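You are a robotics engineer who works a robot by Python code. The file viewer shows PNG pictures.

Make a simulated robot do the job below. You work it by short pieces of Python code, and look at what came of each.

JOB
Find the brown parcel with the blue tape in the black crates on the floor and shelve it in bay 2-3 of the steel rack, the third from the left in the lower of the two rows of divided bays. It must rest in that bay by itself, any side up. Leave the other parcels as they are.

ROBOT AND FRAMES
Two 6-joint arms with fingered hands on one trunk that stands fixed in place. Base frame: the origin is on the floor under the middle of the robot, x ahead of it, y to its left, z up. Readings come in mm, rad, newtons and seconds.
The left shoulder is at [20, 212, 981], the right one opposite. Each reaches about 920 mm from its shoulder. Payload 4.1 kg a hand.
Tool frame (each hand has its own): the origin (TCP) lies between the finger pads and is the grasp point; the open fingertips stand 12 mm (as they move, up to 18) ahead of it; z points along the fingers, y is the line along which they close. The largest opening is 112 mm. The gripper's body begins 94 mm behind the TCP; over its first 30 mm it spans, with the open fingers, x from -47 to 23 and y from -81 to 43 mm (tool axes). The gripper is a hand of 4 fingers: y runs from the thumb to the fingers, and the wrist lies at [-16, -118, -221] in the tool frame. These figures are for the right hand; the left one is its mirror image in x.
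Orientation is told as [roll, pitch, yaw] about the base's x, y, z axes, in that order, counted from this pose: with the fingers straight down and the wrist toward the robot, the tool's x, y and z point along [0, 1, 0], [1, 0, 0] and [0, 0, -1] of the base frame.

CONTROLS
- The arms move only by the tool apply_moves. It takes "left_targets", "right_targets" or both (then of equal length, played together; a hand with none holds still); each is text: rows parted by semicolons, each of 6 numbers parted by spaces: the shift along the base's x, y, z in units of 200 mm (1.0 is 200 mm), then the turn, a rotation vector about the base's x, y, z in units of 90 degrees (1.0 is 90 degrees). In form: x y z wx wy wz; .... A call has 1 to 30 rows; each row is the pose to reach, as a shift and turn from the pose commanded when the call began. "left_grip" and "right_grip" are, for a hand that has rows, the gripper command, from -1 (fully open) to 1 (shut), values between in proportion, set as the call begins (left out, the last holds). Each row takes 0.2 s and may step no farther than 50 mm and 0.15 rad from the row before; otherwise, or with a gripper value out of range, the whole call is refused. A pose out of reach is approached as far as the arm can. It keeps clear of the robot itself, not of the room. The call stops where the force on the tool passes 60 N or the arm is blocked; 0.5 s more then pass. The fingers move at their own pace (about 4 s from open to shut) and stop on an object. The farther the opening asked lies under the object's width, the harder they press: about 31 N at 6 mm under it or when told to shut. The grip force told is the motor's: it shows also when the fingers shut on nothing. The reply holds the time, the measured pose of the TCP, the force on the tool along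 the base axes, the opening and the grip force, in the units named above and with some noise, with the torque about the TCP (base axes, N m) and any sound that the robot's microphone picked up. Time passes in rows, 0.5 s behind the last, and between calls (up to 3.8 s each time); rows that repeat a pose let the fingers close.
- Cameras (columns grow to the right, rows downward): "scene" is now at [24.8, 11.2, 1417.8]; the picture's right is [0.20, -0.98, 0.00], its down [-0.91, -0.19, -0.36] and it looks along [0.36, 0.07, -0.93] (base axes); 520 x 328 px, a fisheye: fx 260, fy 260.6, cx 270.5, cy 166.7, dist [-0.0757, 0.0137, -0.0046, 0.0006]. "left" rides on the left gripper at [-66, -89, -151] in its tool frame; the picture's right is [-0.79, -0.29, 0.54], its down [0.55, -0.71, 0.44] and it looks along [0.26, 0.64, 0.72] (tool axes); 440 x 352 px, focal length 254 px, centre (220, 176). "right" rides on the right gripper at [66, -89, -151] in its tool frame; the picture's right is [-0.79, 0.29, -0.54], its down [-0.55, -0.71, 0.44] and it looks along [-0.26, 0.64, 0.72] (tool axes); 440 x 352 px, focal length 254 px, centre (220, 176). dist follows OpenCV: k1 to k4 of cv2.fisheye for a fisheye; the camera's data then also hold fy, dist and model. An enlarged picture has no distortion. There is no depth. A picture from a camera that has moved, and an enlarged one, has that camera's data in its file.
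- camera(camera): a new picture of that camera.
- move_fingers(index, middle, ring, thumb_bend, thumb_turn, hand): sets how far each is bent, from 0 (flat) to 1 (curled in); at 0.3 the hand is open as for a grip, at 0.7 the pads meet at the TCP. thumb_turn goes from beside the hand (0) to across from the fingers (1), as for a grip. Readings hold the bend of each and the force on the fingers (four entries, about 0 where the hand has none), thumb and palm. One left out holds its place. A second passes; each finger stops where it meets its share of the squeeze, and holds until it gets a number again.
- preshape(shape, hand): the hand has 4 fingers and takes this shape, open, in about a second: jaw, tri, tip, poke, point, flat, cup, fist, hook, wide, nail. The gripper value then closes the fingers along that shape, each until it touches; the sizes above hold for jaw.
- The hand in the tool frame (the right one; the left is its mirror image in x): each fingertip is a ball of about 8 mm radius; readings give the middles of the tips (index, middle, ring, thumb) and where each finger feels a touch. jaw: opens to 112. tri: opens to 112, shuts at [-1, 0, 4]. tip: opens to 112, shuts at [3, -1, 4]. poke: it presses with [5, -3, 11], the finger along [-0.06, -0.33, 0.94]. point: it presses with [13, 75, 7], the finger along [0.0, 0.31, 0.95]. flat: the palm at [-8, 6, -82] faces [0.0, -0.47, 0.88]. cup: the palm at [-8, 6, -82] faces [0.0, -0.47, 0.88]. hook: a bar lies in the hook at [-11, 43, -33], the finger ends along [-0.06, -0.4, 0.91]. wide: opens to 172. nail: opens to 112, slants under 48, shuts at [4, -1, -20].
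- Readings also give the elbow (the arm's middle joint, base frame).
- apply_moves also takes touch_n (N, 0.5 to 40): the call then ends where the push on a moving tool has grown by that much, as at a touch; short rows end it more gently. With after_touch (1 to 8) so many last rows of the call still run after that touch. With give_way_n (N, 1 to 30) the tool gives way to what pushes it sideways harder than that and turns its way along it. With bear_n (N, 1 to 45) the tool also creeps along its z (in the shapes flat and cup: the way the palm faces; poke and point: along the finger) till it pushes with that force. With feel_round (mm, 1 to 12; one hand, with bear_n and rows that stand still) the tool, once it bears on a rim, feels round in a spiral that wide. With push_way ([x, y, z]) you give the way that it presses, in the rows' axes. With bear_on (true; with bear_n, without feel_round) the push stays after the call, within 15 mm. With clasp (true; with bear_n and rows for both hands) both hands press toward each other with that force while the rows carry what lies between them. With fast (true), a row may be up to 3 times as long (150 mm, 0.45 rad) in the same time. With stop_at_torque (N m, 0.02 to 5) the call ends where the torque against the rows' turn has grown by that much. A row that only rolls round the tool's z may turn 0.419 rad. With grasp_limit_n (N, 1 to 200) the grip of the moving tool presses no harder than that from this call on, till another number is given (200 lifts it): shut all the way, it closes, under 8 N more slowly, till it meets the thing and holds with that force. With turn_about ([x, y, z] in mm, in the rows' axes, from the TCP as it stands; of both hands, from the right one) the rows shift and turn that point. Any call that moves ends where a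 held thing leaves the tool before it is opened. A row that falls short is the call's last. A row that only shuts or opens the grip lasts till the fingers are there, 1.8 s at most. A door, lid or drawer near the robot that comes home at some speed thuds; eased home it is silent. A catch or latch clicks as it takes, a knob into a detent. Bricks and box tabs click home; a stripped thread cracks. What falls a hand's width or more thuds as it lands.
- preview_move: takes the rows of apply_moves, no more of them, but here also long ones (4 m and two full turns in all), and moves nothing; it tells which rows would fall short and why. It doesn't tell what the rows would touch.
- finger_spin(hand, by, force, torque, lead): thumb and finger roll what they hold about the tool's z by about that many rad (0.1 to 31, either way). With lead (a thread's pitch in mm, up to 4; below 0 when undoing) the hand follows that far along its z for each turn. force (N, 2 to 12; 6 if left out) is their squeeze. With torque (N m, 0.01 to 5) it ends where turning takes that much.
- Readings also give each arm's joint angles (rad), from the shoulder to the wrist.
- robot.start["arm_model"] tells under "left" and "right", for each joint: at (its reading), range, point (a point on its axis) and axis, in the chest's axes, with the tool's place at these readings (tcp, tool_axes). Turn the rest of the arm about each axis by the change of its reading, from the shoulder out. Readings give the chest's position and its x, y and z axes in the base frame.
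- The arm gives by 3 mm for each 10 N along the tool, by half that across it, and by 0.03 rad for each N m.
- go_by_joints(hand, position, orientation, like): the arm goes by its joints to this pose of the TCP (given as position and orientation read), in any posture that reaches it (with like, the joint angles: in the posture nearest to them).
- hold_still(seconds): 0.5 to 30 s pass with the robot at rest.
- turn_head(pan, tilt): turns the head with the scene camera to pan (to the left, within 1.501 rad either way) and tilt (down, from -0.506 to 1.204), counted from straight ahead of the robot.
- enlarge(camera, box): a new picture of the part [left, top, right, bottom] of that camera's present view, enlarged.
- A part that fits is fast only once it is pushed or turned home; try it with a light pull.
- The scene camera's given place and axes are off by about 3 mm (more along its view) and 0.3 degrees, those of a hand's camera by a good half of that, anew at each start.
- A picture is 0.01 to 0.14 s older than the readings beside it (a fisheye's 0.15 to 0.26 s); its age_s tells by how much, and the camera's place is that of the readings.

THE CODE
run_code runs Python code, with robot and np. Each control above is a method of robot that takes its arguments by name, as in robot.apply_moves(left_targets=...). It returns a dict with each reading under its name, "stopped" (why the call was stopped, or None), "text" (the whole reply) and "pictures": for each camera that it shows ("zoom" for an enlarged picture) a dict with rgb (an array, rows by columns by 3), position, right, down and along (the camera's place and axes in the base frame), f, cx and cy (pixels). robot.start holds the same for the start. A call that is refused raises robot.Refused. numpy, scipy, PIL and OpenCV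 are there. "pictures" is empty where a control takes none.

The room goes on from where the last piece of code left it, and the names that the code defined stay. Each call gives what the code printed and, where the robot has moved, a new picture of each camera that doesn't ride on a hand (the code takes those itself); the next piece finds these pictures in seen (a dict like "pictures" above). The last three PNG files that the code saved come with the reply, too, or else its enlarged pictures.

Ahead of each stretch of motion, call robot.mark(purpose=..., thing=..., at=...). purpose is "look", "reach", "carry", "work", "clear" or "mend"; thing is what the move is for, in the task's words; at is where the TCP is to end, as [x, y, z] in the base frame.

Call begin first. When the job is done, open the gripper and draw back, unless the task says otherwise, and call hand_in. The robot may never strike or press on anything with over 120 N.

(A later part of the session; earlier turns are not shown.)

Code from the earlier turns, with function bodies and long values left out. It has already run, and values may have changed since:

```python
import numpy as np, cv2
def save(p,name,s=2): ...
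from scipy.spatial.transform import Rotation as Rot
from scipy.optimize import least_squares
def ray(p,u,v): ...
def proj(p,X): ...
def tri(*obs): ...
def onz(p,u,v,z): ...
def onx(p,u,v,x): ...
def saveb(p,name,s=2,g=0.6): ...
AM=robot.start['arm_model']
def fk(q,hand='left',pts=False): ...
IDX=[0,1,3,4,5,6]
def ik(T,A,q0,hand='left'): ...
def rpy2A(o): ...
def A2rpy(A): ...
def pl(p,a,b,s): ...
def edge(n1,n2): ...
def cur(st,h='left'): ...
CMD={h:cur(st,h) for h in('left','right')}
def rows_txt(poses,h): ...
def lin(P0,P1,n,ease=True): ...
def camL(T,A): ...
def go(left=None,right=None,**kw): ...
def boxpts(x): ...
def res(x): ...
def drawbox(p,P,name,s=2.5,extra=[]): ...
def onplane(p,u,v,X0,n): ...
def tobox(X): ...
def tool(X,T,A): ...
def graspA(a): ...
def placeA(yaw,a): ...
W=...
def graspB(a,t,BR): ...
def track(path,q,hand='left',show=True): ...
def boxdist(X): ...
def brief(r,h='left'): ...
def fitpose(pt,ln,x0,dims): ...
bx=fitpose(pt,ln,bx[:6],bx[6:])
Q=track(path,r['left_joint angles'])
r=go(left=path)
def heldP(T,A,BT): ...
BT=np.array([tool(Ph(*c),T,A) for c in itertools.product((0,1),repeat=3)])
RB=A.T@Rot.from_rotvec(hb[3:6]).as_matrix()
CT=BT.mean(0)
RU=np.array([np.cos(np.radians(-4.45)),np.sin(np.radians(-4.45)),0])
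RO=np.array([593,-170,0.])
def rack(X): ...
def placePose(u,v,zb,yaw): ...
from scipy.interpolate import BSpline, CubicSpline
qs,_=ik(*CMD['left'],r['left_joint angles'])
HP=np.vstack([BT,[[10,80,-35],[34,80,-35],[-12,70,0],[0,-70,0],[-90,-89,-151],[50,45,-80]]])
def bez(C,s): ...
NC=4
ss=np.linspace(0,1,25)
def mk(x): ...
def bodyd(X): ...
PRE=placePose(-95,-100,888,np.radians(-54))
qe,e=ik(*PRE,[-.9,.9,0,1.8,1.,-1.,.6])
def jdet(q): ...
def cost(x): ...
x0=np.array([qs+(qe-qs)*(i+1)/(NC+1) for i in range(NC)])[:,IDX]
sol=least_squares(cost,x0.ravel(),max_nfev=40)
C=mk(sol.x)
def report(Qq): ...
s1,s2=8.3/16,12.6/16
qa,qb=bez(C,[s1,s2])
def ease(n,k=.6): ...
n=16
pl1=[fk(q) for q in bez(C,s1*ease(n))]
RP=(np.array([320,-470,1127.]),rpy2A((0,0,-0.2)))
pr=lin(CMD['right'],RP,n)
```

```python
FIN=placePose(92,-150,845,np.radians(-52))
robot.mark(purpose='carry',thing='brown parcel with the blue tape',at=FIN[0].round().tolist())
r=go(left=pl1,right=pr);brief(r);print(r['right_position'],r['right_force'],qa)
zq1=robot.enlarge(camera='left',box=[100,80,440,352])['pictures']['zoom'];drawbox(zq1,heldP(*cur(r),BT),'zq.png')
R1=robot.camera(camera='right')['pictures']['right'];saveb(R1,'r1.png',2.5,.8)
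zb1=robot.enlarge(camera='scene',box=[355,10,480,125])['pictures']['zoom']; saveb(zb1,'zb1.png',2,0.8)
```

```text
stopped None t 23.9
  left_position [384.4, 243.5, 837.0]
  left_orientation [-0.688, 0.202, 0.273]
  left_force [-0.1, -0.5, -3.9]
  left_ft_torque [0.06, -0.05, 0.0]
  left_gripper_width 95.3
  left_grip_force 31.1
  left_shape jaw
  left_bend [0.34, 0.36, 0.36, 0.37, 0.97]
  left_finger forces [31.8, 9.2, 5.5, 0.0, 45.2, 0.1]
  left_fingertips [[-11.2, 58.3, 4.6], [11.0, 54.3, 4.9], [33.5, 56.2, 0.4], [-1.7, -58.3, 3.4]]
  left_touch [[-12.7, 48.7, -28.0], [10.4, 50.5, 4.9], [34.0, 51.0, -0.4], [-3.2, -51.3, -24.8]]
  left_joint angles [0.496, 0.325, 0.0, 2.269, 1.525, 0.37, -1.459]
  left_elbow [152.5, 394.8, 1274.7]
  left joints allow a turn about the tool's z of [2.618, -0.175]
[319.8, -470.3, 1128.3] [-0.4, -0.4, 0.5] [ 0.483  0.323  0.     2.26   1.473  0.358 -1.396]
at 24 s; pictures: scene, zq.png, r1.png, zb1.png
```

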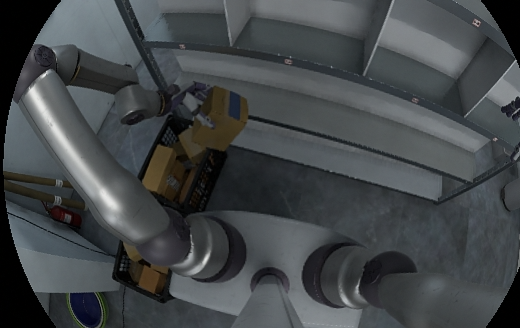

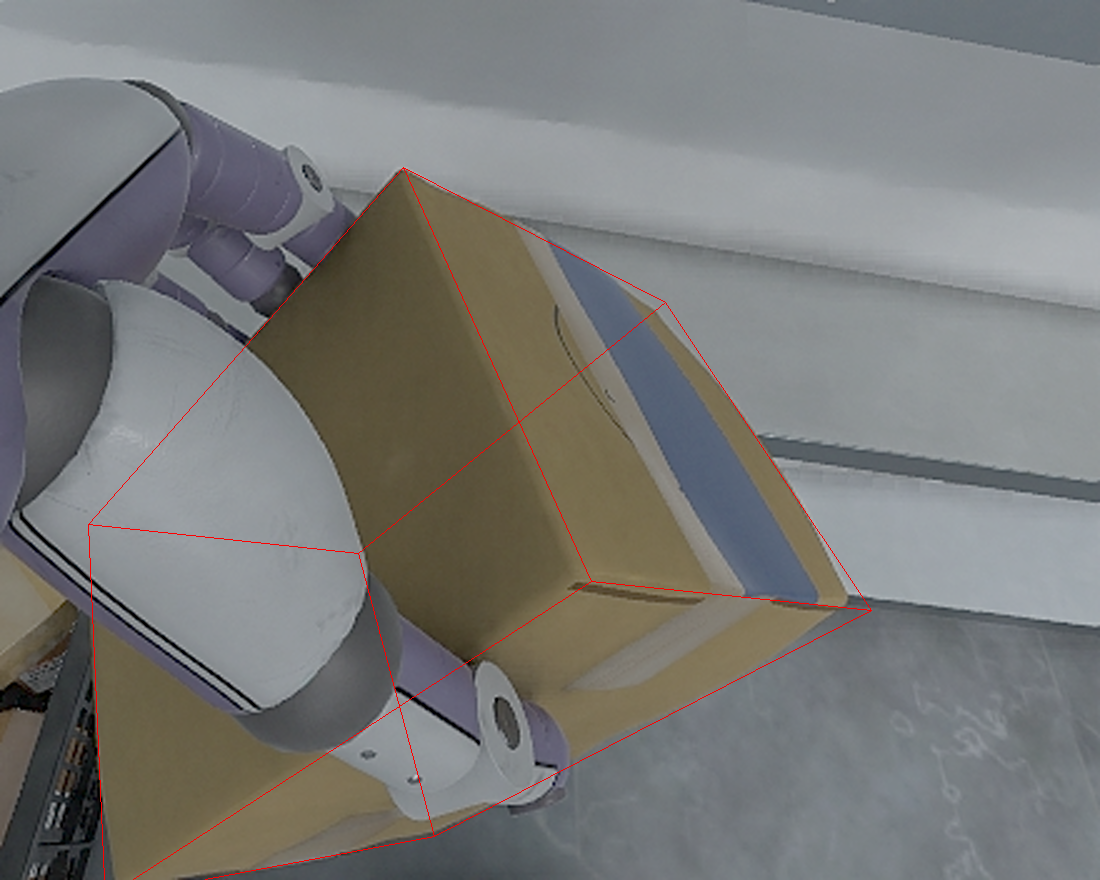

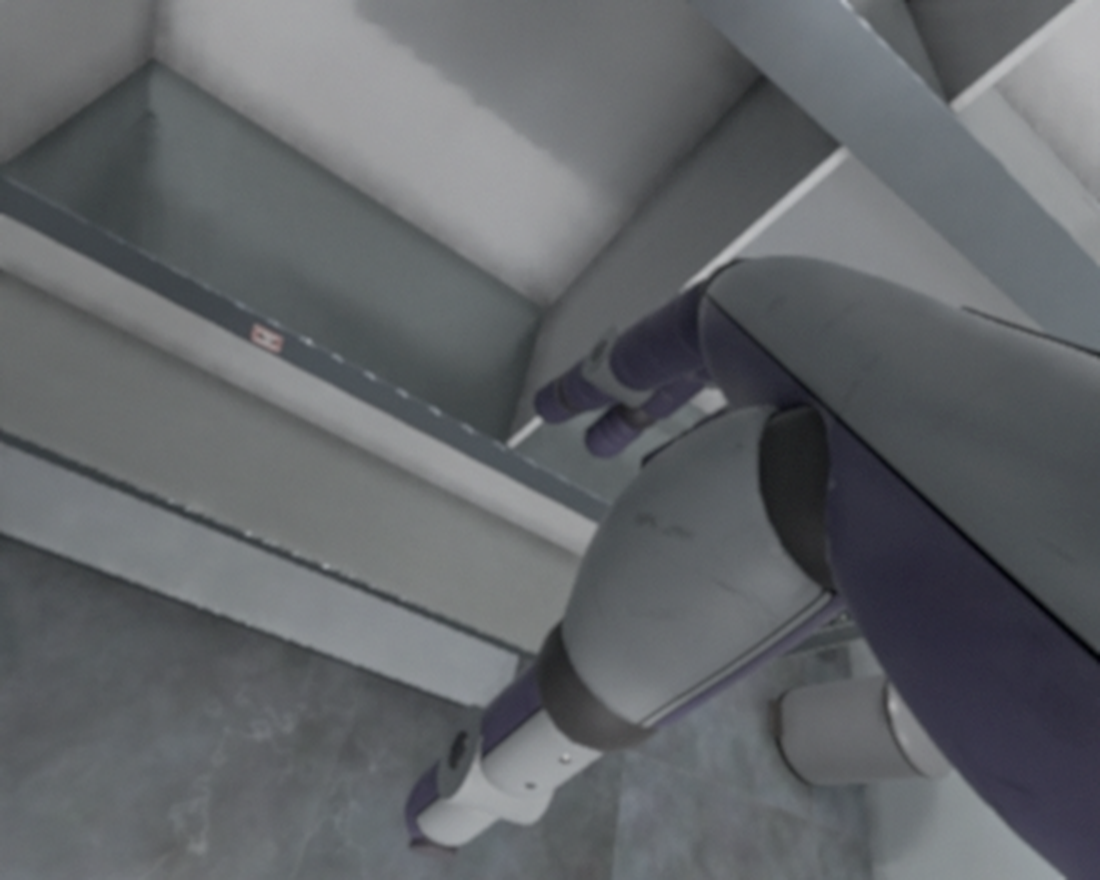

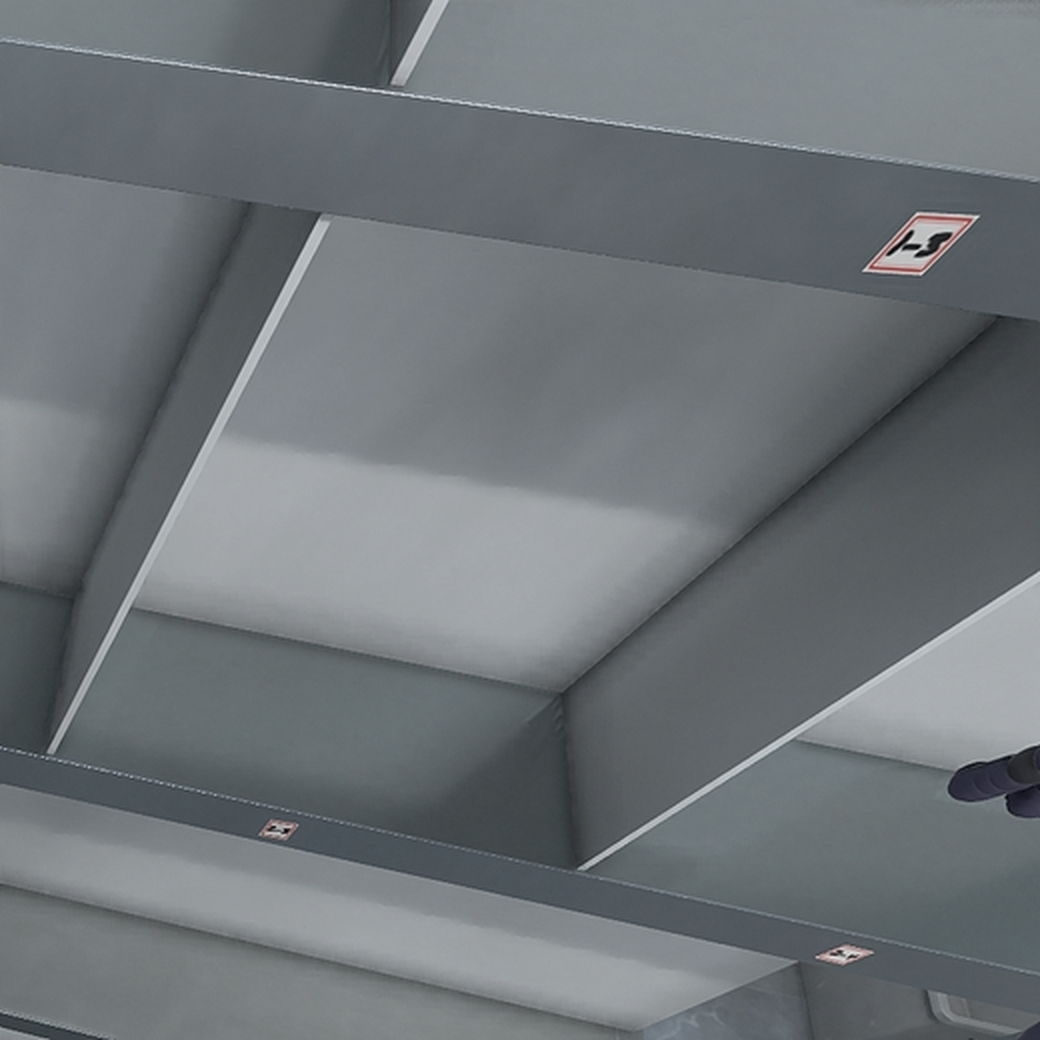

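```python
for n_,a,b in[('label',(278,830),(266,337)),('d3 foot',(583,868),(511,445)),('d3 back',(562,693),(545,307))]:
    X,e=tri((zb1,a[0]/2,a[1]/2),(R1,b[0]/2.5,b[1]/2.5));print(n_,X,rack(X),e)
for z in(842,846,850):
    print(z,[rack(onz(p,u,v,z)).round(1).tolist() for p,u,v in[(R1,153/2.5,60/2.5),(R1,545/2.5,307/2.5),(zb1,135/2,607/2),(zb1,562/2,693/2),(R1,10/2.5,180/2.5),(R1,435/2.5,411/2.5),(zb1,51/2,752/2),(zb1,300/2,812/2)]])
print('upper beam',[rack(onplane(p,u,v,RO,RU)).round() for p,u,v in[(zb1,330/2,213/2),(zb1,400/2,92/2),(R1,845/2.5,148/2.5)]])
zs8=robot.enlarge(camera='scene',box=[175,78,255,158])['pictures']['zoom'];drawbox(zs8,heldP(*cur(r),BT),'zs8.png',2)
zr2=robot.enlarge(camera='right',box=[160,140,240,204])['pictures']['zoom'];saveb(zr2,'zr2.png',2.5,.7)
zs9=robot.enlarge(camera='scene',box=[105,185,185,275])['pictures']['zoom'];saveb(zs9,'zs9.png',2)
```

```text
label [ 574.351 -361.279  829.814] [[  -3.752 -192.149  829.814]] [3.1, 3.1]
d3 foot [ 564.047 -578.152  850.713] [[   2.803 -409.168  850.713]] [2.2, 2.2]
d3 back [ 738.909 -582.262  858.39 ] [[ 177.456 -399.698  858.39 ]] [2.9, 2.9]
842 [[[197.5, 5.3, 842.0]], [[201.8, -406.0, 842.0]], [[196.1, -50.2, 842.0]], [[194.7, -413.7, 842.0]], [[7.8, -2.7, 842.0]], [[5.4, -336.1, 842.0]], [[9.3, 0.3, 842.0]], [[3.3, -201.5, 842.0]]]
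846 [[[192.7, 3.0, 846.0]], [[197.0, -404.5, 846.0]], [[190.7, -48.9, 846.0]], [[189.3, -409.9, 846.0]], [[4.7, -5.0, 846.0]], [[2.3, -335.3, 846.0]], [[5.2, 1.3, 846.0]], [[-0.8, -199.1, 846.0]]]
850 [[[187.9, 0.7, 850.0]], [[192.1, -403.1, 850.0]], [[185.3, -47.6, 850.0]], [[183.9, -406.1, 850.0]], [[1.6, -7.2, 850.0]], [[-0.7, -334.4, 850.0]], [[1.1, 2.2, 850.0]], [[-4.9, -196.8, 850.0]]]
upper beam [array([[   0.,    2., 1191.]]), array([[  -0.,   -1., 1230.]]), array([[  -0., -405., 1195.]])]
at 24 s; pictures: zs8.png, zr2.png, zs9.png
```

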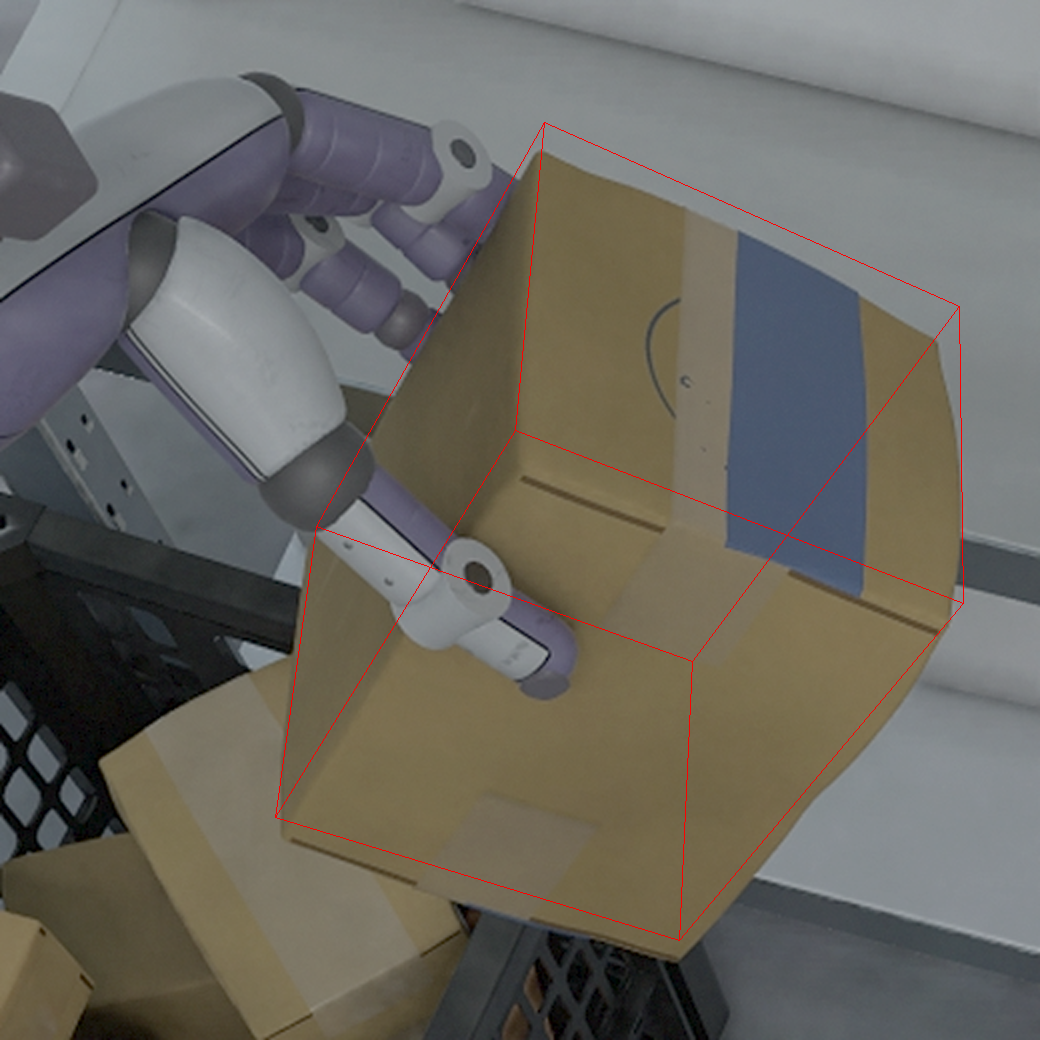

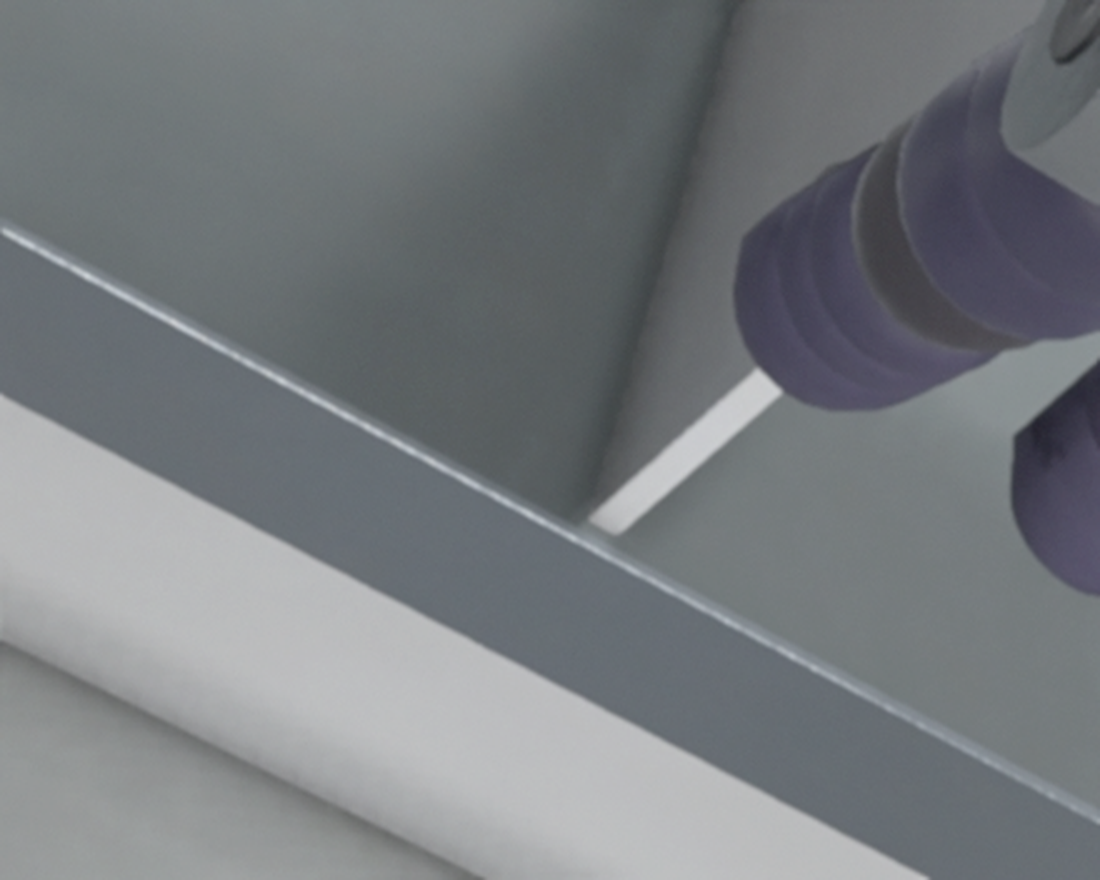

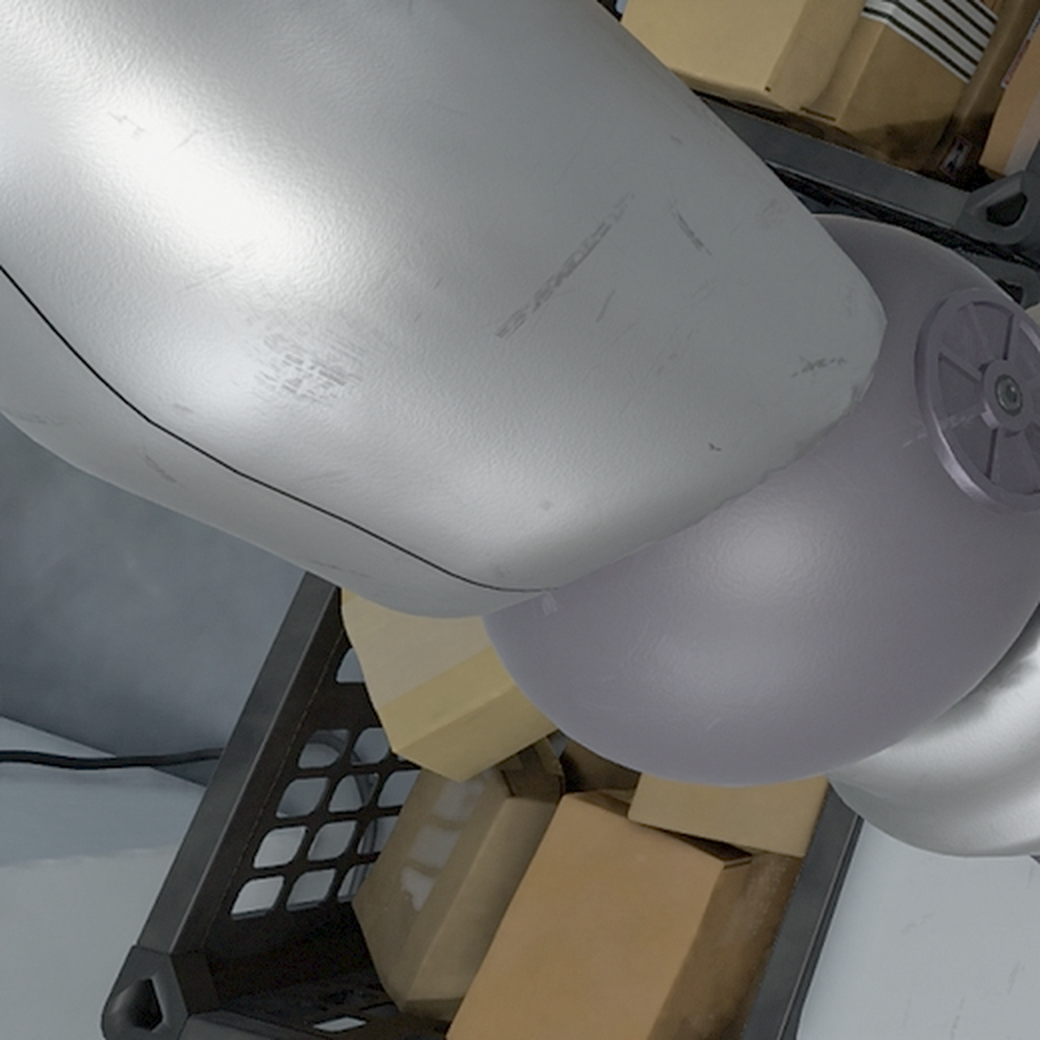

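```python
T,A=cur(r)
pt=[(zs8,2,(1,0,0),(540,149),1),(zs8,2,(1,0,1),(512,462),.5),(zs8,2,(0,0,1),(955,625),.7),(zs8,2,(1,1,1),(278,835),1),(zs8,2,(0,1,1),(681,962),1),(zs8,2,(0,0,0),(947,335),.5)]
ln=[(zs8,2,(1,0,0),(0,0,0),(740,232),1),(zs8,2,(1,0,0),(1,1,0),(390,398),1),(zs8,2,(1,1,0),(1,1,1),(302,588),1),(zs8,2,(0,0,1),(0,1,1),(815,795),1),(zs8,2,(1,1,1),(0,1,1),(480,912),1)]
h2=fitpose(pt,ln,np.r_[T+A@BT[0],Rot.from_matrix(A@RB).as_rotvec()],bx[6:]);RB2=A.T@Rot.from_rotvec(h2[3:6]).as_matrix();print(RB2,tool(boxpts(h2)(.5,.5,.5),T,A),CT)
Tb,Ab=fk(qb)
robot.mark(purpose='carry',thing='brown parcel with the blue tape',at=FIN[0].round().tolist())
r=robot.go_by_joints(hand='left',position=Tb.tolist(),orientation=A2rpy(Ab).tolist(),like=qb.tolist());brief(r);print(qb)
CMD['left']=cur(r)
from scipy.spatial.transform import RotationSpline
def spline(W,n,k=.6):
    Ts=np.array([w[0] for w in W]);d=np.r_[0,np.cumsum(np.linalg.norm(np.diff(Ts,axis=0),axis=1))];d/=d[-1]
    cs=CubicSpline(d,Ts,bc_type='natural');cr=CubicSpline(d,[Rot.from_matrix(w[1]@W[0][1].T).as_rotvec() for w in W],bc_type='natural')
    return [(cs(s),Rot.from_rotvec(cr(s)).as_matrix()@W[0][1]) for s in ease(n,k)]
W=[CMD['left'],fk(bez(C,14.6/16)[0]),placePose(-88,-100,892,np.radians(-54)),placePose(0,-143,890,np.radians(-52)),placePose(90,-152,872,np.radians(-50))]
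pl2=spline(W,15)
Q=track(pl2,r['left_joint angles'],show=False);report(Q)
for Tt,At in pl2:
    X=rack(Tt+HP@At.T);print('div',np.hypot(np.minimum(X[:,0],0),X[:,1]).min().round(),end=' ')
print(robot.preview_move(left_targets=rows_txt(pl2,'left'))['text'])
```

```text
res [-0.5  0.2 -0.3 -0.1  0.5  0.2  0.7  0.1  0.4 -0.6 -1.9 -1.1 -1.1 -0.  -0.5  0.3  1.   0.5 -0.6  1.1  0.6  0.3  2.1]
[[ 0.279  0.96   0.02 ]
 [-0.01   0.023 -1.   ]
 [-0.96   0.279  0.016]] [22.781 -4.492 39.69 ] [19.374 -0.369 38.125]
Traceback (most recent call last):
  File "code37", line 8, in <module>
    r=robot.go_by_joints(hand='left',position=Tb.tolist(),orientation=A2rpy(Ab).tolist(),like=qb.tolist());brief(r);print(qb)
Refused: it found no way there; nothing moved
at 24 s; pictures: scene
```

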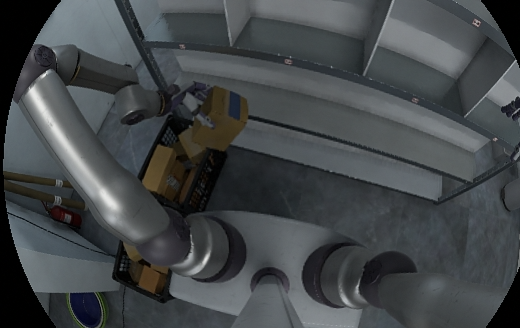

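```python
CMD['left']=cur(r);qa,_=ik(*CMD['left'],r['left_joint angles']);print(qa)
def spline(W,n,k=.6):
    Ts=np.array([w[0] for w in W]);d=np.r_[0,np.cumsum(np.linalg.norm(np.diff(Ts,axis=0),axis=1))];d/=d[-1]
    cs=CubicSpline(d,Ts,bc_type='natural');cr=CubicSpline(d,[Rot.from_matrix(w[1]@W[0][1].T).as_rotvec() for w in W],bc_type='natural')
    return [(cs(s),Rot.from_rotvec(cr(s)).as_matrix()@W[0][1]) for s in ease(n,k)]
pa=[fk(q) for q in bez(C,np.linspace(s1,s2,10)[1:])]
W=[pa[-1],fk(bez(C,14.6/16)[0]),placePose(-88,-100,892,np.radians(-54)),placePose(0,-143,890,np.radians(-52)),placePose(90,-152,872,np.radians(-50))]
pl2=spline(W,15)
pv=lambda p:print(robot.preview_move(left_targets=rows_txt(p,'left'))['text'],'\n')
pv(pa[:4]);pv(pa);pv(pa+pl2[:8]);pv(pa+pl2)
print(robot.preview_move(left_targets=rows_txt(pa,'left')))
```

```text
[ 0.49   0.32   0.     2.262  1.498  0.366 -1.425]
every row is in reach
left fingertips at the last pose, as now bent (base frame): [[475.0, 135.0, 884.0], [464.0, 148.0, 870.0], [456.0, 166.0, 859.0], [364.0, 106.0, 909.0]] 

left hand would fall short: row 7, 8, 9 (row 7: joint 4 at its end (1 is at the shoulder); short by 13.0 mm and 0.017 rad; another posture of the arm reaches the last pose)
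left fingertips at the last pose, as now bent (base frame): [[494.0, -6.0, 943.0], [483.0, 4.0, 927.0], [473.0, 20.0, 914.0], [386.0, -49.0, 961.0]] 

left hand would fall short: row 7, 8, 9, 10, 11, 12, 13, 14, 15, 16, 17 (row 7: joint 4 at its end (1 is at the shoulder); short by 13.0 mm and 0.017 rad; another posture of the arm reaches the last pose)
left fingertips at the last pose, as now bent (base frame): [[531.0, -209.0, 1003.0], [525.0, -207.0, 982.0], [518.0, -198.0, 962.0], [434.0, -275.0, 998.0]] 

left hand would fall short: row 7, 8, 9, 10, 11, 12, 13, 14, 15, 16, 17, 18, 19, 20, 21, 22, 23, 24 (row 7: joint 4 at its end (1 is at the shoulder); short by 13.0 mm and 0.017 rad; another posture of the arm reaches the last pose)
left fingertips at the last pose, as now bent (base frame): [[701.0, -273.0, 983.0], [695.0, -272.0, 962.0], [688.0, -263.0, 942.0], [609.0, -346.0, 978.0]] 

{'stopped': None, 'text': 'left hand would fall short: row 7, 8, 9 (row 7: joint 4 at its end (1 is at the shoulder); short by 13.0 mm and 0.017 rad; another posture of the arm reaches the last pose)\nleft fingertips at the last pose, as now bent (base frame): [[494.0, -6.0, 943.0], [483.0, 4.0, 927.0], [473.0, 20.0, 914.0], [386.0, -49.0, 961.0]]', 'left hand would fall short': 'row 7, 8, 9 (row 7: joint 4 at its end (1 is at the shoulder); short by 13.0 mm and 0.017 rad; another posture of the arm reaches the last pose)', 'left fingertips at the last pose, as now bent (base frame)': [[494.0, -6.0, 943.0], [483.0, 4.0, 927.0], [473.0, 20.0, 914.0], [386.0, -49.0, 961.0]], 'pictures': {}}
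at 24 s; pictures: scene
```

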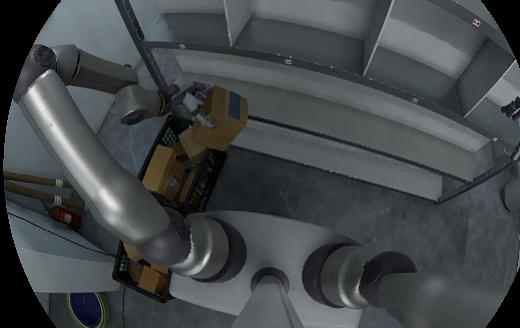

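```python
def axes(q,hand='left'):
    m=AM[hand];R=np.eye(3);out=[]
    for i in range(7):
        a=np.array(m['axis'][i]);out.append(R@a)
        if np.linalg.norm(a)>.5: R=R@Rot.from_rotvec(a/np.linalg.norm(a)*(q[i]-m['at'][i])).as_matrix()
    return np.array(out)
def armsph(q):
    T,A,J=fk(q,'left',True);ax=axes(q);F=J[4]+ax[4]*((J[5]-J[4])@ax[4]);o=(F-J[5])/np.linalg.norm(F-J[5])
    S=[(J[3],60),(J[4],58),((J[4]+F)/2,52),(F,52),(F+15*o,48),(J[5],50),((J[5]+J[6])/2,46),(J[6],42),(T+A@[10,-45,-135],38),(T+A@[10,0,-105],32),(T+A@[10,35,-85],22),(T+A@[10,68,-45],16),(T+A@[10,64,4],10),(T+A@[-70,-95,-160],30)]
    return np.array([s[0] for s in S]),np.array([s[1] for s in S])
def divclear(q):
    X,R_=armsph(q);X=rack(X);return (np.hypot(np.minimum(X[:,0],0),X[:,1])-R_-4)
for v in(-200,-240,-280):
  for yaw in(-70,-76,-82,-88,-94):
    Tp,Ap=placePose(85,v,850,np.radians(yaw));q,e=ik(Tp,Ap,[-.6,1.3,0,1.2,2.6,.6,-2.]);J=fk(q,'left',True)[2]
    print(v,yaw,Tp.round(),q.round(2),round(e,1),'det %.2f'%jdet(q),rack(armsph(q)[0][[3,5]]).round().tolist(),divclear(q).round())
Tp,Ap=placePose(90,-150,850,np.radians(-50));q,e=ik(Tp,Ap,[-.8,1.3,0,.9,1.26,-.7,.1]);print(q,divclear(q).round())
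```

```text
-200 -70 [ 653. -346.  955.] [-0.53  1.3   0.    0.98  2.86  0.26 -1.75] 29.8 det -0.36 [[-56.0, 59.0, 1000.0], [-92.0, 8.0, 1003.0]] [279. 186. 109.  25.  34.  39.  16.   3.  11.  32.  51.  85. 138.  42.]
-200 -76 [ 656. -345.  955.] [-0.53  1.3   0.    0.99  2.86  0.26 -1.77] 9.2 det -0.37 [[-57.0, 59.0, 1000.0], [-93.0, 8.0, 1004.0]] [279. 187. 109.  26.  34.  40.  17.   4.  12.  33.  52.  86. 139.  45.]
-200 -82 [ 659. -345.  955.] [-0.55  1.31  0.    0.8   2.13  0.12 -1.05] 0.0 det -0.10 [[-43.0, 49.0, 1042.0], [-82.0, 17.0, 1004.0]] [276. 182.  98.   9.  14.  29.   6.  -7.   8.  32.  53.  90. 143.  36.]
-200 -88 [ 662. -345.  955.] [-0.6   1.35  0.    0.67  1.21  0.17 -0.12] 0.0 det -0.32 [[-49.0, 22.0, 1065.0], [-58.0, 34.0, 1004.0]] [270. 176.  89.  -3.  -2.  13. -15. -28.   0.  30.  55.  95. 149.  18.]
-200 -94 [ 666. -345.  955.] [-0.59  1.41  0.    0.52  0.97  0.32  0.09] 0.0 det -0.44 [[-35.0, 27.0, 1063.0], [-33.0, 47.0, 1004.0]] [263. 171.  83. -12. -10.   4. -26. -40.  -5.  29.  58. 102. 155.   2.]
-240 -70 [ 650. -386.  955.] [-0.58  1.41  0.    0.74  2.86  0.11 -1.72] 32.5 det -0.09 [[-50.0, 18.0, 1004.0], [-88.0, -32.0, 1006.0]] [263. 168.  85.  -2.  -1.  39.  30.  34.  52.  74.  93. 127. 180.  77.]
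-240 -76 [ 653. -385.  955.] [-0.58  1.4   0.    0.77  2.86  0.14 -1.74] 12.0 det -0.13 [[-52.0, 20.0, 1002.0], [-90.0, -30.0, 1004.0]] [264. 169.  87.   0.   2.  41.  31.  34.  51.  73.  93. 127. 180.  78.]
-240 -82 [ 656. -385.  955.] [-0.59  1.4   0.    0.68  2.38  0.07 -1.27] 5.6 det -0.00 [[-49.0, 15.0, 1027.0], [-88.0, -25.0, 1001.0]] [264. 169.  84.  -5.  -6.  38.  27.  30.  48.  72.  92. 128. 181.  75.]
-240 -88 [ 659. -385.  955.] [-0.7   1.46  0.    0.51  0.65  0.12  0.48] 0.0 det -0.20 [[-76.0, -41.0, 1053.0], [-58.0, -6.0, 1004.0]] [263. 172.  93.  30.  42.   4.  -4.  10.  40.  70.  95. 135. 189.  55.]
-240 -94 [ 662. -385.  955.] [-0.67  1.63  0.    0.13  0.53  0.4   0.59] 0.0 det -0.03 [[-59.0, -27.0, 1049.0], [-33.0, 7.0, 1004.0]] [255. 168.  84.   9.  22. -21. -27.  -0.  35.  69.  98. 142. 195.  42.]
-280 -70 [ 646. -426.  955.] [-0.76  1.56  0.    0.33  1.96 -0.3  -0.75] 0.0 det 0.26 [[-96.0, -76.0, 1054.0], [-123.0, -102.0, 1004.0]] [266. 181. 111.  66.  62. 106. 100. 102. 109. 121. 134. 161. 212. 146.]
-280 -76 [ 650. -425.  955.] [-0.68  1.56  0.    0.36  2.34 -0.15 -1.18] 0.0 det 0.17 [[-67.0, -41.0, 1035.0], [-103.0, -81.0, 1004.0]] [258. 168.  87.  23.  14.  77.  75.  82.  97. 116. 133. 165. 217. 127.]
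-280 -82 [ 653. -425.  955.] [-0.63  1.54  0.    0.49  2.86 -0.01 -1.74] 8.8 det 0.05 [[-55.0, -19.0, 1003.0], [-93.0, -68.0, 1003.0]] [255. 161.  78.   2.  -6.  61.  60.  70.  90. 112. 132. 167. 219. 116.]
-280 -88 [ 656. -425.  955.] [-0.63  1.51  0.    0.55  2.86  0.03 -1.76] 28.8 det 0.01 [[-57.0, -16.0, 1001.0], [-95.0, -66.0, 1002.0]] [256. 162.  79.   3.  -4.  61.  60.  69.  88. 111. 131. 166. 219. 116.]
-280 -94 [ 659. -425.  955.] [-0.74  1.66  0.    0.13  0.35  0.3   0.79] 17.1 det -0.00 [[-88.0, -69.0, 1036.0], [-55.0, -30.0, 1001.0]] [262. 179. 106.  56.  72.   8.  14.  36.  69. 101. 129. 172. 225.  80.]
[-0.823  1.278  0.     0.974  1.22  -0.723  0.193] [295. 211. 155. 117. 121. 121.  95.  71.  42.  17.  16.  26.  69.  98.]
at 24 s; pictures: none, as the robot has not moved
```

```python
def pvq(qs_,n=10):
    Qs=[];q0=qa
    for q1 in qs_:
        q1=np.array(q1,float);Qs+=[q0+(q1-q0)*s for s in np.arange(1,n+1)/n];q0=q1
    t=robot.preview_move(left_targets=rows_txt([fk(q) for q in Qs],'left'))['text'].split('\n')[0];print(np.round(qs_[-1],2),t)
q=qa.copy();q[6]=1.0;pvq([q],20)
pvq([[-.59,.38,0,2.21,1.14,.6,0.02]],15)
pvq([[-.59,.38,0,2.21,1.14,.6,0.02],[-1.05,.89,0,1.83,1.04,.6,.69]],12)
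for n in(2,3,4,5,6,8,12): pvq([qb],n)
```

```text
[0.49 0.32 0.   2.26 1.5  0.37 1.  ] every row is in reach
[-0.59  0.38  0.    2.21  1.14  0.6   0.02] every row is in reach
[-1.05  0.89  0.    1.83  1.04  0.6   0.69] every row is in reach
[-0.59  0.38  0.    2.21  1.14 -0.35  0.02] left hand would fall short: row 2 (row 2: joint 4 at its end (1 is at the shoulder); short by 95.0 mm and 0.14 rad; another posture of the arm reaches the last pose)
[-0.59  0.38  0.    2.21  1.14 -0.35  0.02] left hand would fall short: row 3 (row 3: joint 4 at its end (1 is at the shoulder); short by 109.0 mm and 0.175 rad; another posture of the arm reaches the last pose)
[-0.59  0.38  0.    2.21  1.14 -0.35  0.02] left hand would fall short: row 3, 4 (row 3: joint 4 at its end (1 is at the shoulder); short by 20.0 mm and 0.035 rad; another posture of the arm reaches the last pose)
[-0.59  0.38  0.    2.21  1.14 -0.35  0.02] left hand would fall short: row 4, 5 (row 4: joint 4 at its end (1 is at the shoulder); short by 35.0 mm and 0.052 rad; another posture of the arm reaches the last pose)
[-0.59  0.38  0.    2.21  1.14 -0.35  0.02] left hand would fall short: row 5, 6 (row 5: joint 4 at its end (1 is at the shoulder); short by 47.0 mm and 0.07 rad; another posture of the arm reaches the last pose)
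[-0.59  0.38  0.    2.21  1.14 -0.35  0.02] left hand would fall short: row 6, 7, 8 (row 6: joint 4 at its end (1 is at the shoulder); short by 21.0 mm and 0.035 rad; another posture of the arm reaches the last pose)
[-0.59  0.38  0.    2.21  1.14 -0.35  0.02] left hand would fall short: row 9, 10, 11, 12 (row 9: joint 4 at its end (1 is at the shoulder); short by 20.0 mm and 0.035 rad; another posture of the arm reaches the last pose)
at 24 s; pictures: scene
```

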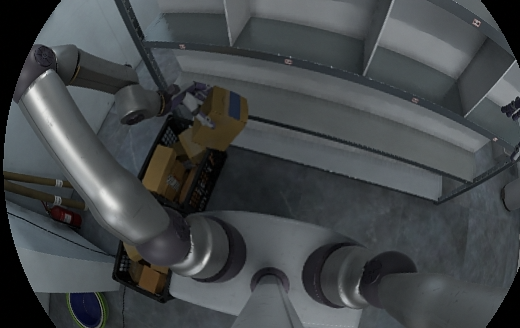

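```python
cands=[[-0.55,0.36,0,2.33,1.15,-0.45,0.05],[-0.5,0.3,0,2.36,1.25,-0.45,-0.1],[-0.8,0.45,0,2.3,1.1,-0.6,0.3],[-0.3,0.3,0,2.35,1.3,-0.3,-0.4],[-0.95,0.62,0,2.15,1.05,-0.8,0.5]]
for c in cands:
    c=np.array(c);report([qa+(c-qa)*s for s in(.33,.66,1)]);print()
```

```text
[390. 172. 842.] [-0.63  0.34  0.35] [ 0.15  0.33  2.28  1.38  0.1  -0.94] det -0.12 u -155.0 body 174.0 zmin 700.0 elb [ 174.  349. 1291.] wr [ 289.  288. 1041.] tq [-97.  76.  37.]
[404. 109. 864.] [-0.6   0.32  0.48] [-0.2   0.35  2.31  1.27 -0.17 -0.45] det 0.13 u -128.0 body 182.0 zmin 721.0 elb [ 177.  297. 1308.] wr [ 289.  205. 1066.] tq [-91.  68.  35.]
[418.  33. 915.] [-0.73  0.21  0.56] [-0.55  0.36  2.33  1.15 -0.45  0.05] det 0.36 u -98.0 body 202.0 zmin 776.0 elb [ 160.  245. 1325.] wr [ 262.  124. 1090.] tq [-61. 109.  23.]

[388. 178. 845.] [-0.62  0.33  0.36] [ 0.16  0.31  2.29  1.42  0.1  -0.99] det -0.11 u -157.0 body 172.0 zmin 703.0 elb [ 166.  351. 1294.] wr [ 284.  291. 1044.] tq [-93.  75.  35.]
[396. 122. 867.] [-0.58  0.31  0.49] [-0.16  0.31  2.33  1.33 -0.17 -0.55] det 0.13 u -136.0 body 175.0 zmin 725.0 elb [ 164.  306. 1311.] wr [ 280.  214. 1071.] tq [-88.  64.  33.]
[407.  63. 915.] [-0.68  0.2   0.6 ] [-0.5   0.3   2.36  1.25 -0.45 -0.1 ] det 0.34 u -110.0 body 189.0 zmin 774.0 elb [ 146.  264. 1328.] wr [ 252.  142. 1096.] tq [-58.  95.  22.]

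[394. 151. 840.] [-0.61  0.35  0.35] [ 0.06  0.36  2.27  1.37  0.05 -0.86] det -0.07 u -150.0 body 178.0 zmin 698.0 elb [ 185.  336. 1291.] wr [ 298.  266. 1042.] tq [-100.   72.   38.]
[411.  62. 869.] [-0.6   0.29  0.47] [-0.36  0.41  2.29  1.24 -0.27 -0.29] det 0.23 u -117.0 body 191.0 zmin 727.0 elb [ 188.  263. 1310.] wr [ 290.  157. 1068.] tq [-82.  71.  31.]
[409. -51. 943.] [-0.85  0.15  0.51] [-0.8   0.45  2.3   1.1  -0.6   0.3 ] det 0.51 u -101.0 body 201.0 zmin 807.0 elb [ 155.  189. 1328.] wr [ 237.   56. 1092.] tq [-44. 143.  17.]

[385. 191. 842.] [-0.63  0.31  0.33] [ 0.23  0.31  2.29  1.43  0.15 -1.09] det -0.16 u -162.0 body 172.0 zmin 699.0 elb [ 165.  360. 1290.] wr [ 281.  307. 1039.] tq [-88.  77.  34.]
[389. 147. 854.] [-0.57  0.32  0.43] [-0.03  0.31  2.32  1.37 -0.07 -0.75] det 0.04 u -150.0 body 170.0 zmin 712.0 elb [ 166.  324. 1304.] wr [ 283.  245. 1060.] tq [-91.  60.  35.]
[398. 104. 881.] [-0.58  0.25  0.53] [-0.3   0.3   2.35  1.3  -0.3  -0.4 ] det 0.23 u -129.0 body 177.0 zmin 739.0 elb [ 157.  289. 1319.] wr [ 269.  184. 1081.] tq [-71.  63.  27.]

[414. 145. 830.] [-0.58  0.34  0.39] [ 0.02  0.42  2.23  1.35 -0.02 -0.79] det -0.01 u -128.0 body 196.0 zmin 688.0 elb [ 204.  325. 1284.] wr [ 316.  251. 1036.] tq [-98.  62.  37.]
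[451.  30. 868.] [-0.62  0.21  0.53] [-0.46  0.52  2.19  1.2  -0.4  -0.15] det 0.41 u -69.0 body 233.0 zmin 727.0 elb [ 213.  225. 1300.] wr [ 311.  113. 1060.] tq [-61.  76.  23.]
[ 435. -132.  971.] [-1.02  0.06  0.54] [-0.95  0.62  2.15  1.05 -0.8   0.5 ] det 0.85 u -68.0 body 199.0 zmin 847.0 elb [ 162.  119. 1313.] wr [ 237.  -21. 1079.] tq [-17. 188.   8.]
at 24 s; pictures: none, as the robot has not moved
```

```python
FIN=placePose(90,-185,850,np.radians(-50))
robot.mark(purpose='carry',thing='brown parcel with the blue tape',at=FIN[0].round().tolist())
for i in(2,0,1,3):
    c=np.array(cands[i]);Tb,Ab=fk(c)
    try:
        r=robot.go_by_joints(hand='left',position=Tb.round(1).tolist(),orientation=A2rpy(Ab).round(4).tolist(),like=c.tolist());print(i,c);brief(r);break
    except robot.Refused as e: print(i,e)
zq1=robot.enlarge(camera='left',box=[100,80,440,352])['pictures']['zoom'];drawbox(zq1,heldP(*cur(r),BT),'zq.png')
```

```text
2 it found no way there; nothing moved
0 it found no way there; nothing moved
1 it found no way there; nothing moved
3 it found no way there; nothing moved
at 24 s; pictures: scene, zq.png
```

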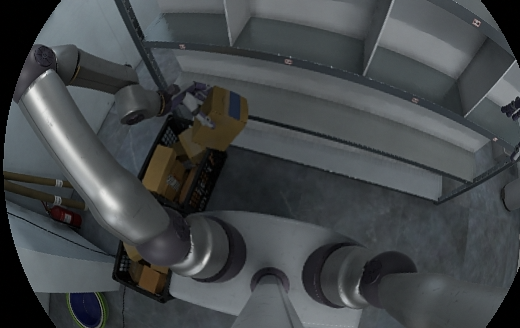

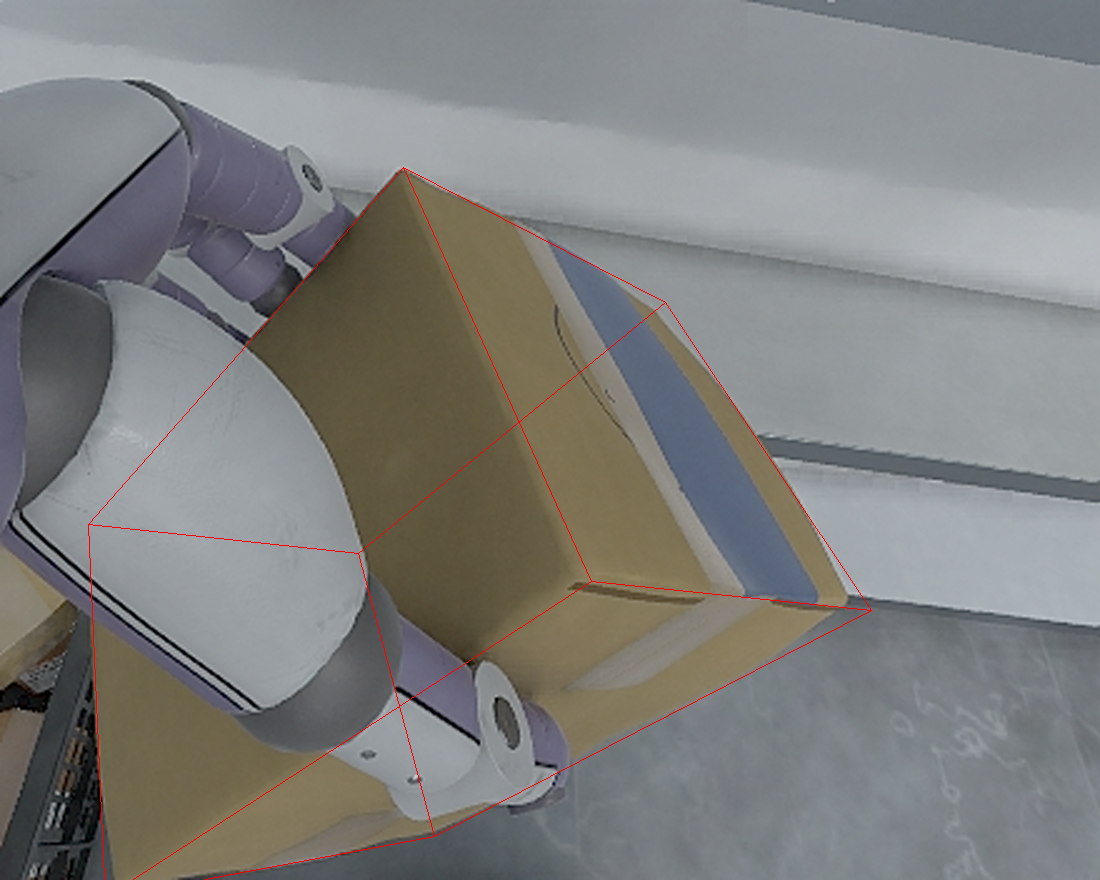

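```python
def jac(q):
    T,A=fk(q);Jm=[]
    for i in IDX:
        d=q.copy();d[i]+=1e-5;t,a=fk(d);Jm.append(np.r_[(t-T)/300,Rot.from_matrix(a@A.T).as_rotvec()]/1e-5)
    return np.array(Jm).T
from scipy.optimize import brentq
def crosspath(qfun,svals,b,w=.5):
    s0=brentq(lambda s:jdet(qfun(s)),0,1);U,S_,Vt=np.linalg.svd(jac(qfun(s0)));u=U[:,-1]*np.sign(U[3:,-1]@[0,1,0]);out=[]
    for s in svals:
        T,A=fk(qfun(s));k=b*np.cos(np.clip((s-s0)/w,-1,1)*np.pi/2)**2
        out.append((T+300*k*u[:3],Rot.from_rotvec(k*u[3:]).as_matrix()@A))
    return out,s0,u,Vt[-1]
qf=lambda s:qa+(qb-qa)*s
for b in(-.08,-.05,-.03,-.02,-.01,0,.01,.02,.03,.05,.08):
    p_,s0,u,nv=crosspath(qf,np.arange(1,10)/9,b,.45)
    print(b,robot.preview_move(left_targets=rows_txt(p_+pl2,'left'))['text'].split('\n')[0])
print(s0,qf(s0),u,nv)
q0=qf(s0);T0_,A0_=fk(q0)
for e in(-.4,-.2,.2,.4):
    q=q0.copy();q[IDX]+=e*nv;t,a=fk(q);print(e,u@np.r_[(t-T0_)/300,Rot.from_matrix(a@A0_.T).as_rotvec()])
```

```text
-0.08 left hand would fall short: row 7, 8, 9, 10, 11, 12, 13, 14, 15, 16, 17, 18, 19, 20, 21, 22, 23, 24 (row 7: joint 4 at its end (1 is at the shoulder); short by 40.0 mm and 0.035 rad; another posture of the arm reaches the last pose)
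-0.05 left hand would fall short: row 7, 8, 9, 10, 11, 12, 13, 14, 15, 16, 17, 18, 19, 20, 21, 22, 23, 24 (row 7: joint 4 at its end (1 is at the shoulder); short by 39.0 mm and 0.035 rad; another posture of the arm reaches the last pose)
-0.03 left hand would fall short: row 7, 8, 9, 10, 11, 12, 13, 14, 15, 16, 17, 18, 19, 20, 21, 22, 23, 24 (row 7: joint 4 at its end (1 is at the shoulder); short by 37.0 mm and 0.052 rad; another posture of the arm reaches the last pose)
-0.02 left hand would fall short: row 7, 8, 9, 10, 11, 12, 13, 14, 15, 16, 17, 18, 19, 20, 21, 22, 23, 24 (row 7: joint 4 at its end (1 is at the shoulder); short by 37.0 mm and 0.052 rad; another posture of the arm reaches the last pose)
-0.01 left hand would fall short: row 7, 8, 9, 10, 11, 12, 13, 14, 15, 16, 17, 18, 19, 20, 21, 22, 23, 24 (row 7: joint 4 at its end (1 is at the shoulder); short by 35.0 mm and 0.052 rad; another posture of the arm reaches the last pose)
0 left hand would fall short: row 5, 7, 8, 9, 10, 11, 12, 13, 14, 15, 16, 17, 18, 19, 20, 21, 22, 23, 24 (row 5: the arm can't take that pose from this posture; short by 6.0 mm and 0.0 rad; another posture of the arm reaches the last pose)
0.01 every row is in reach
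0.02 left hand would fall short: row 5, 6 (row 5: the arm can't take that pose from this posture; short by 12.0 mm and 0.017 rad; another posture of the arm reaches the last pose)
0.03 left hand would fall short: row 5, 6, 7 (row 5: the arm can't take that pose from this posture; short by 23.0 mm and 0.017 rad; another posture of the arm reaches the last pose)
0.05 left hand would fall short: row 4, 5, 6, 7 (row 4: the arm can't take that pose from this posture; short by 6.0 mm and 0.0 rad; another posture of the arm reaches the last pose)
0.08 left hand would fall short: row 4, 5, 6, 7, 8 (row 4: the arm can't take that pose from this posture; short by 16.0 mm and 0.017 rad; another posture of the arm reaches the last pose)
0.5564840312211862 [-0.113  0.353  0.     2.232  1.299 -0.032 -0.62 ] [ 0.236  0.09   0.507  0.277  0.751 -0.195] [ 0.132  0.    -0.045  0.639  0.079 -0.752]
-0.4 -0.0002624144914249882
-0.2 -7.160051290961973e-05
0.2 -6.667563089637164e-05
0.4 -0.0002217410824693372
at 24 s; pictures: scene
```

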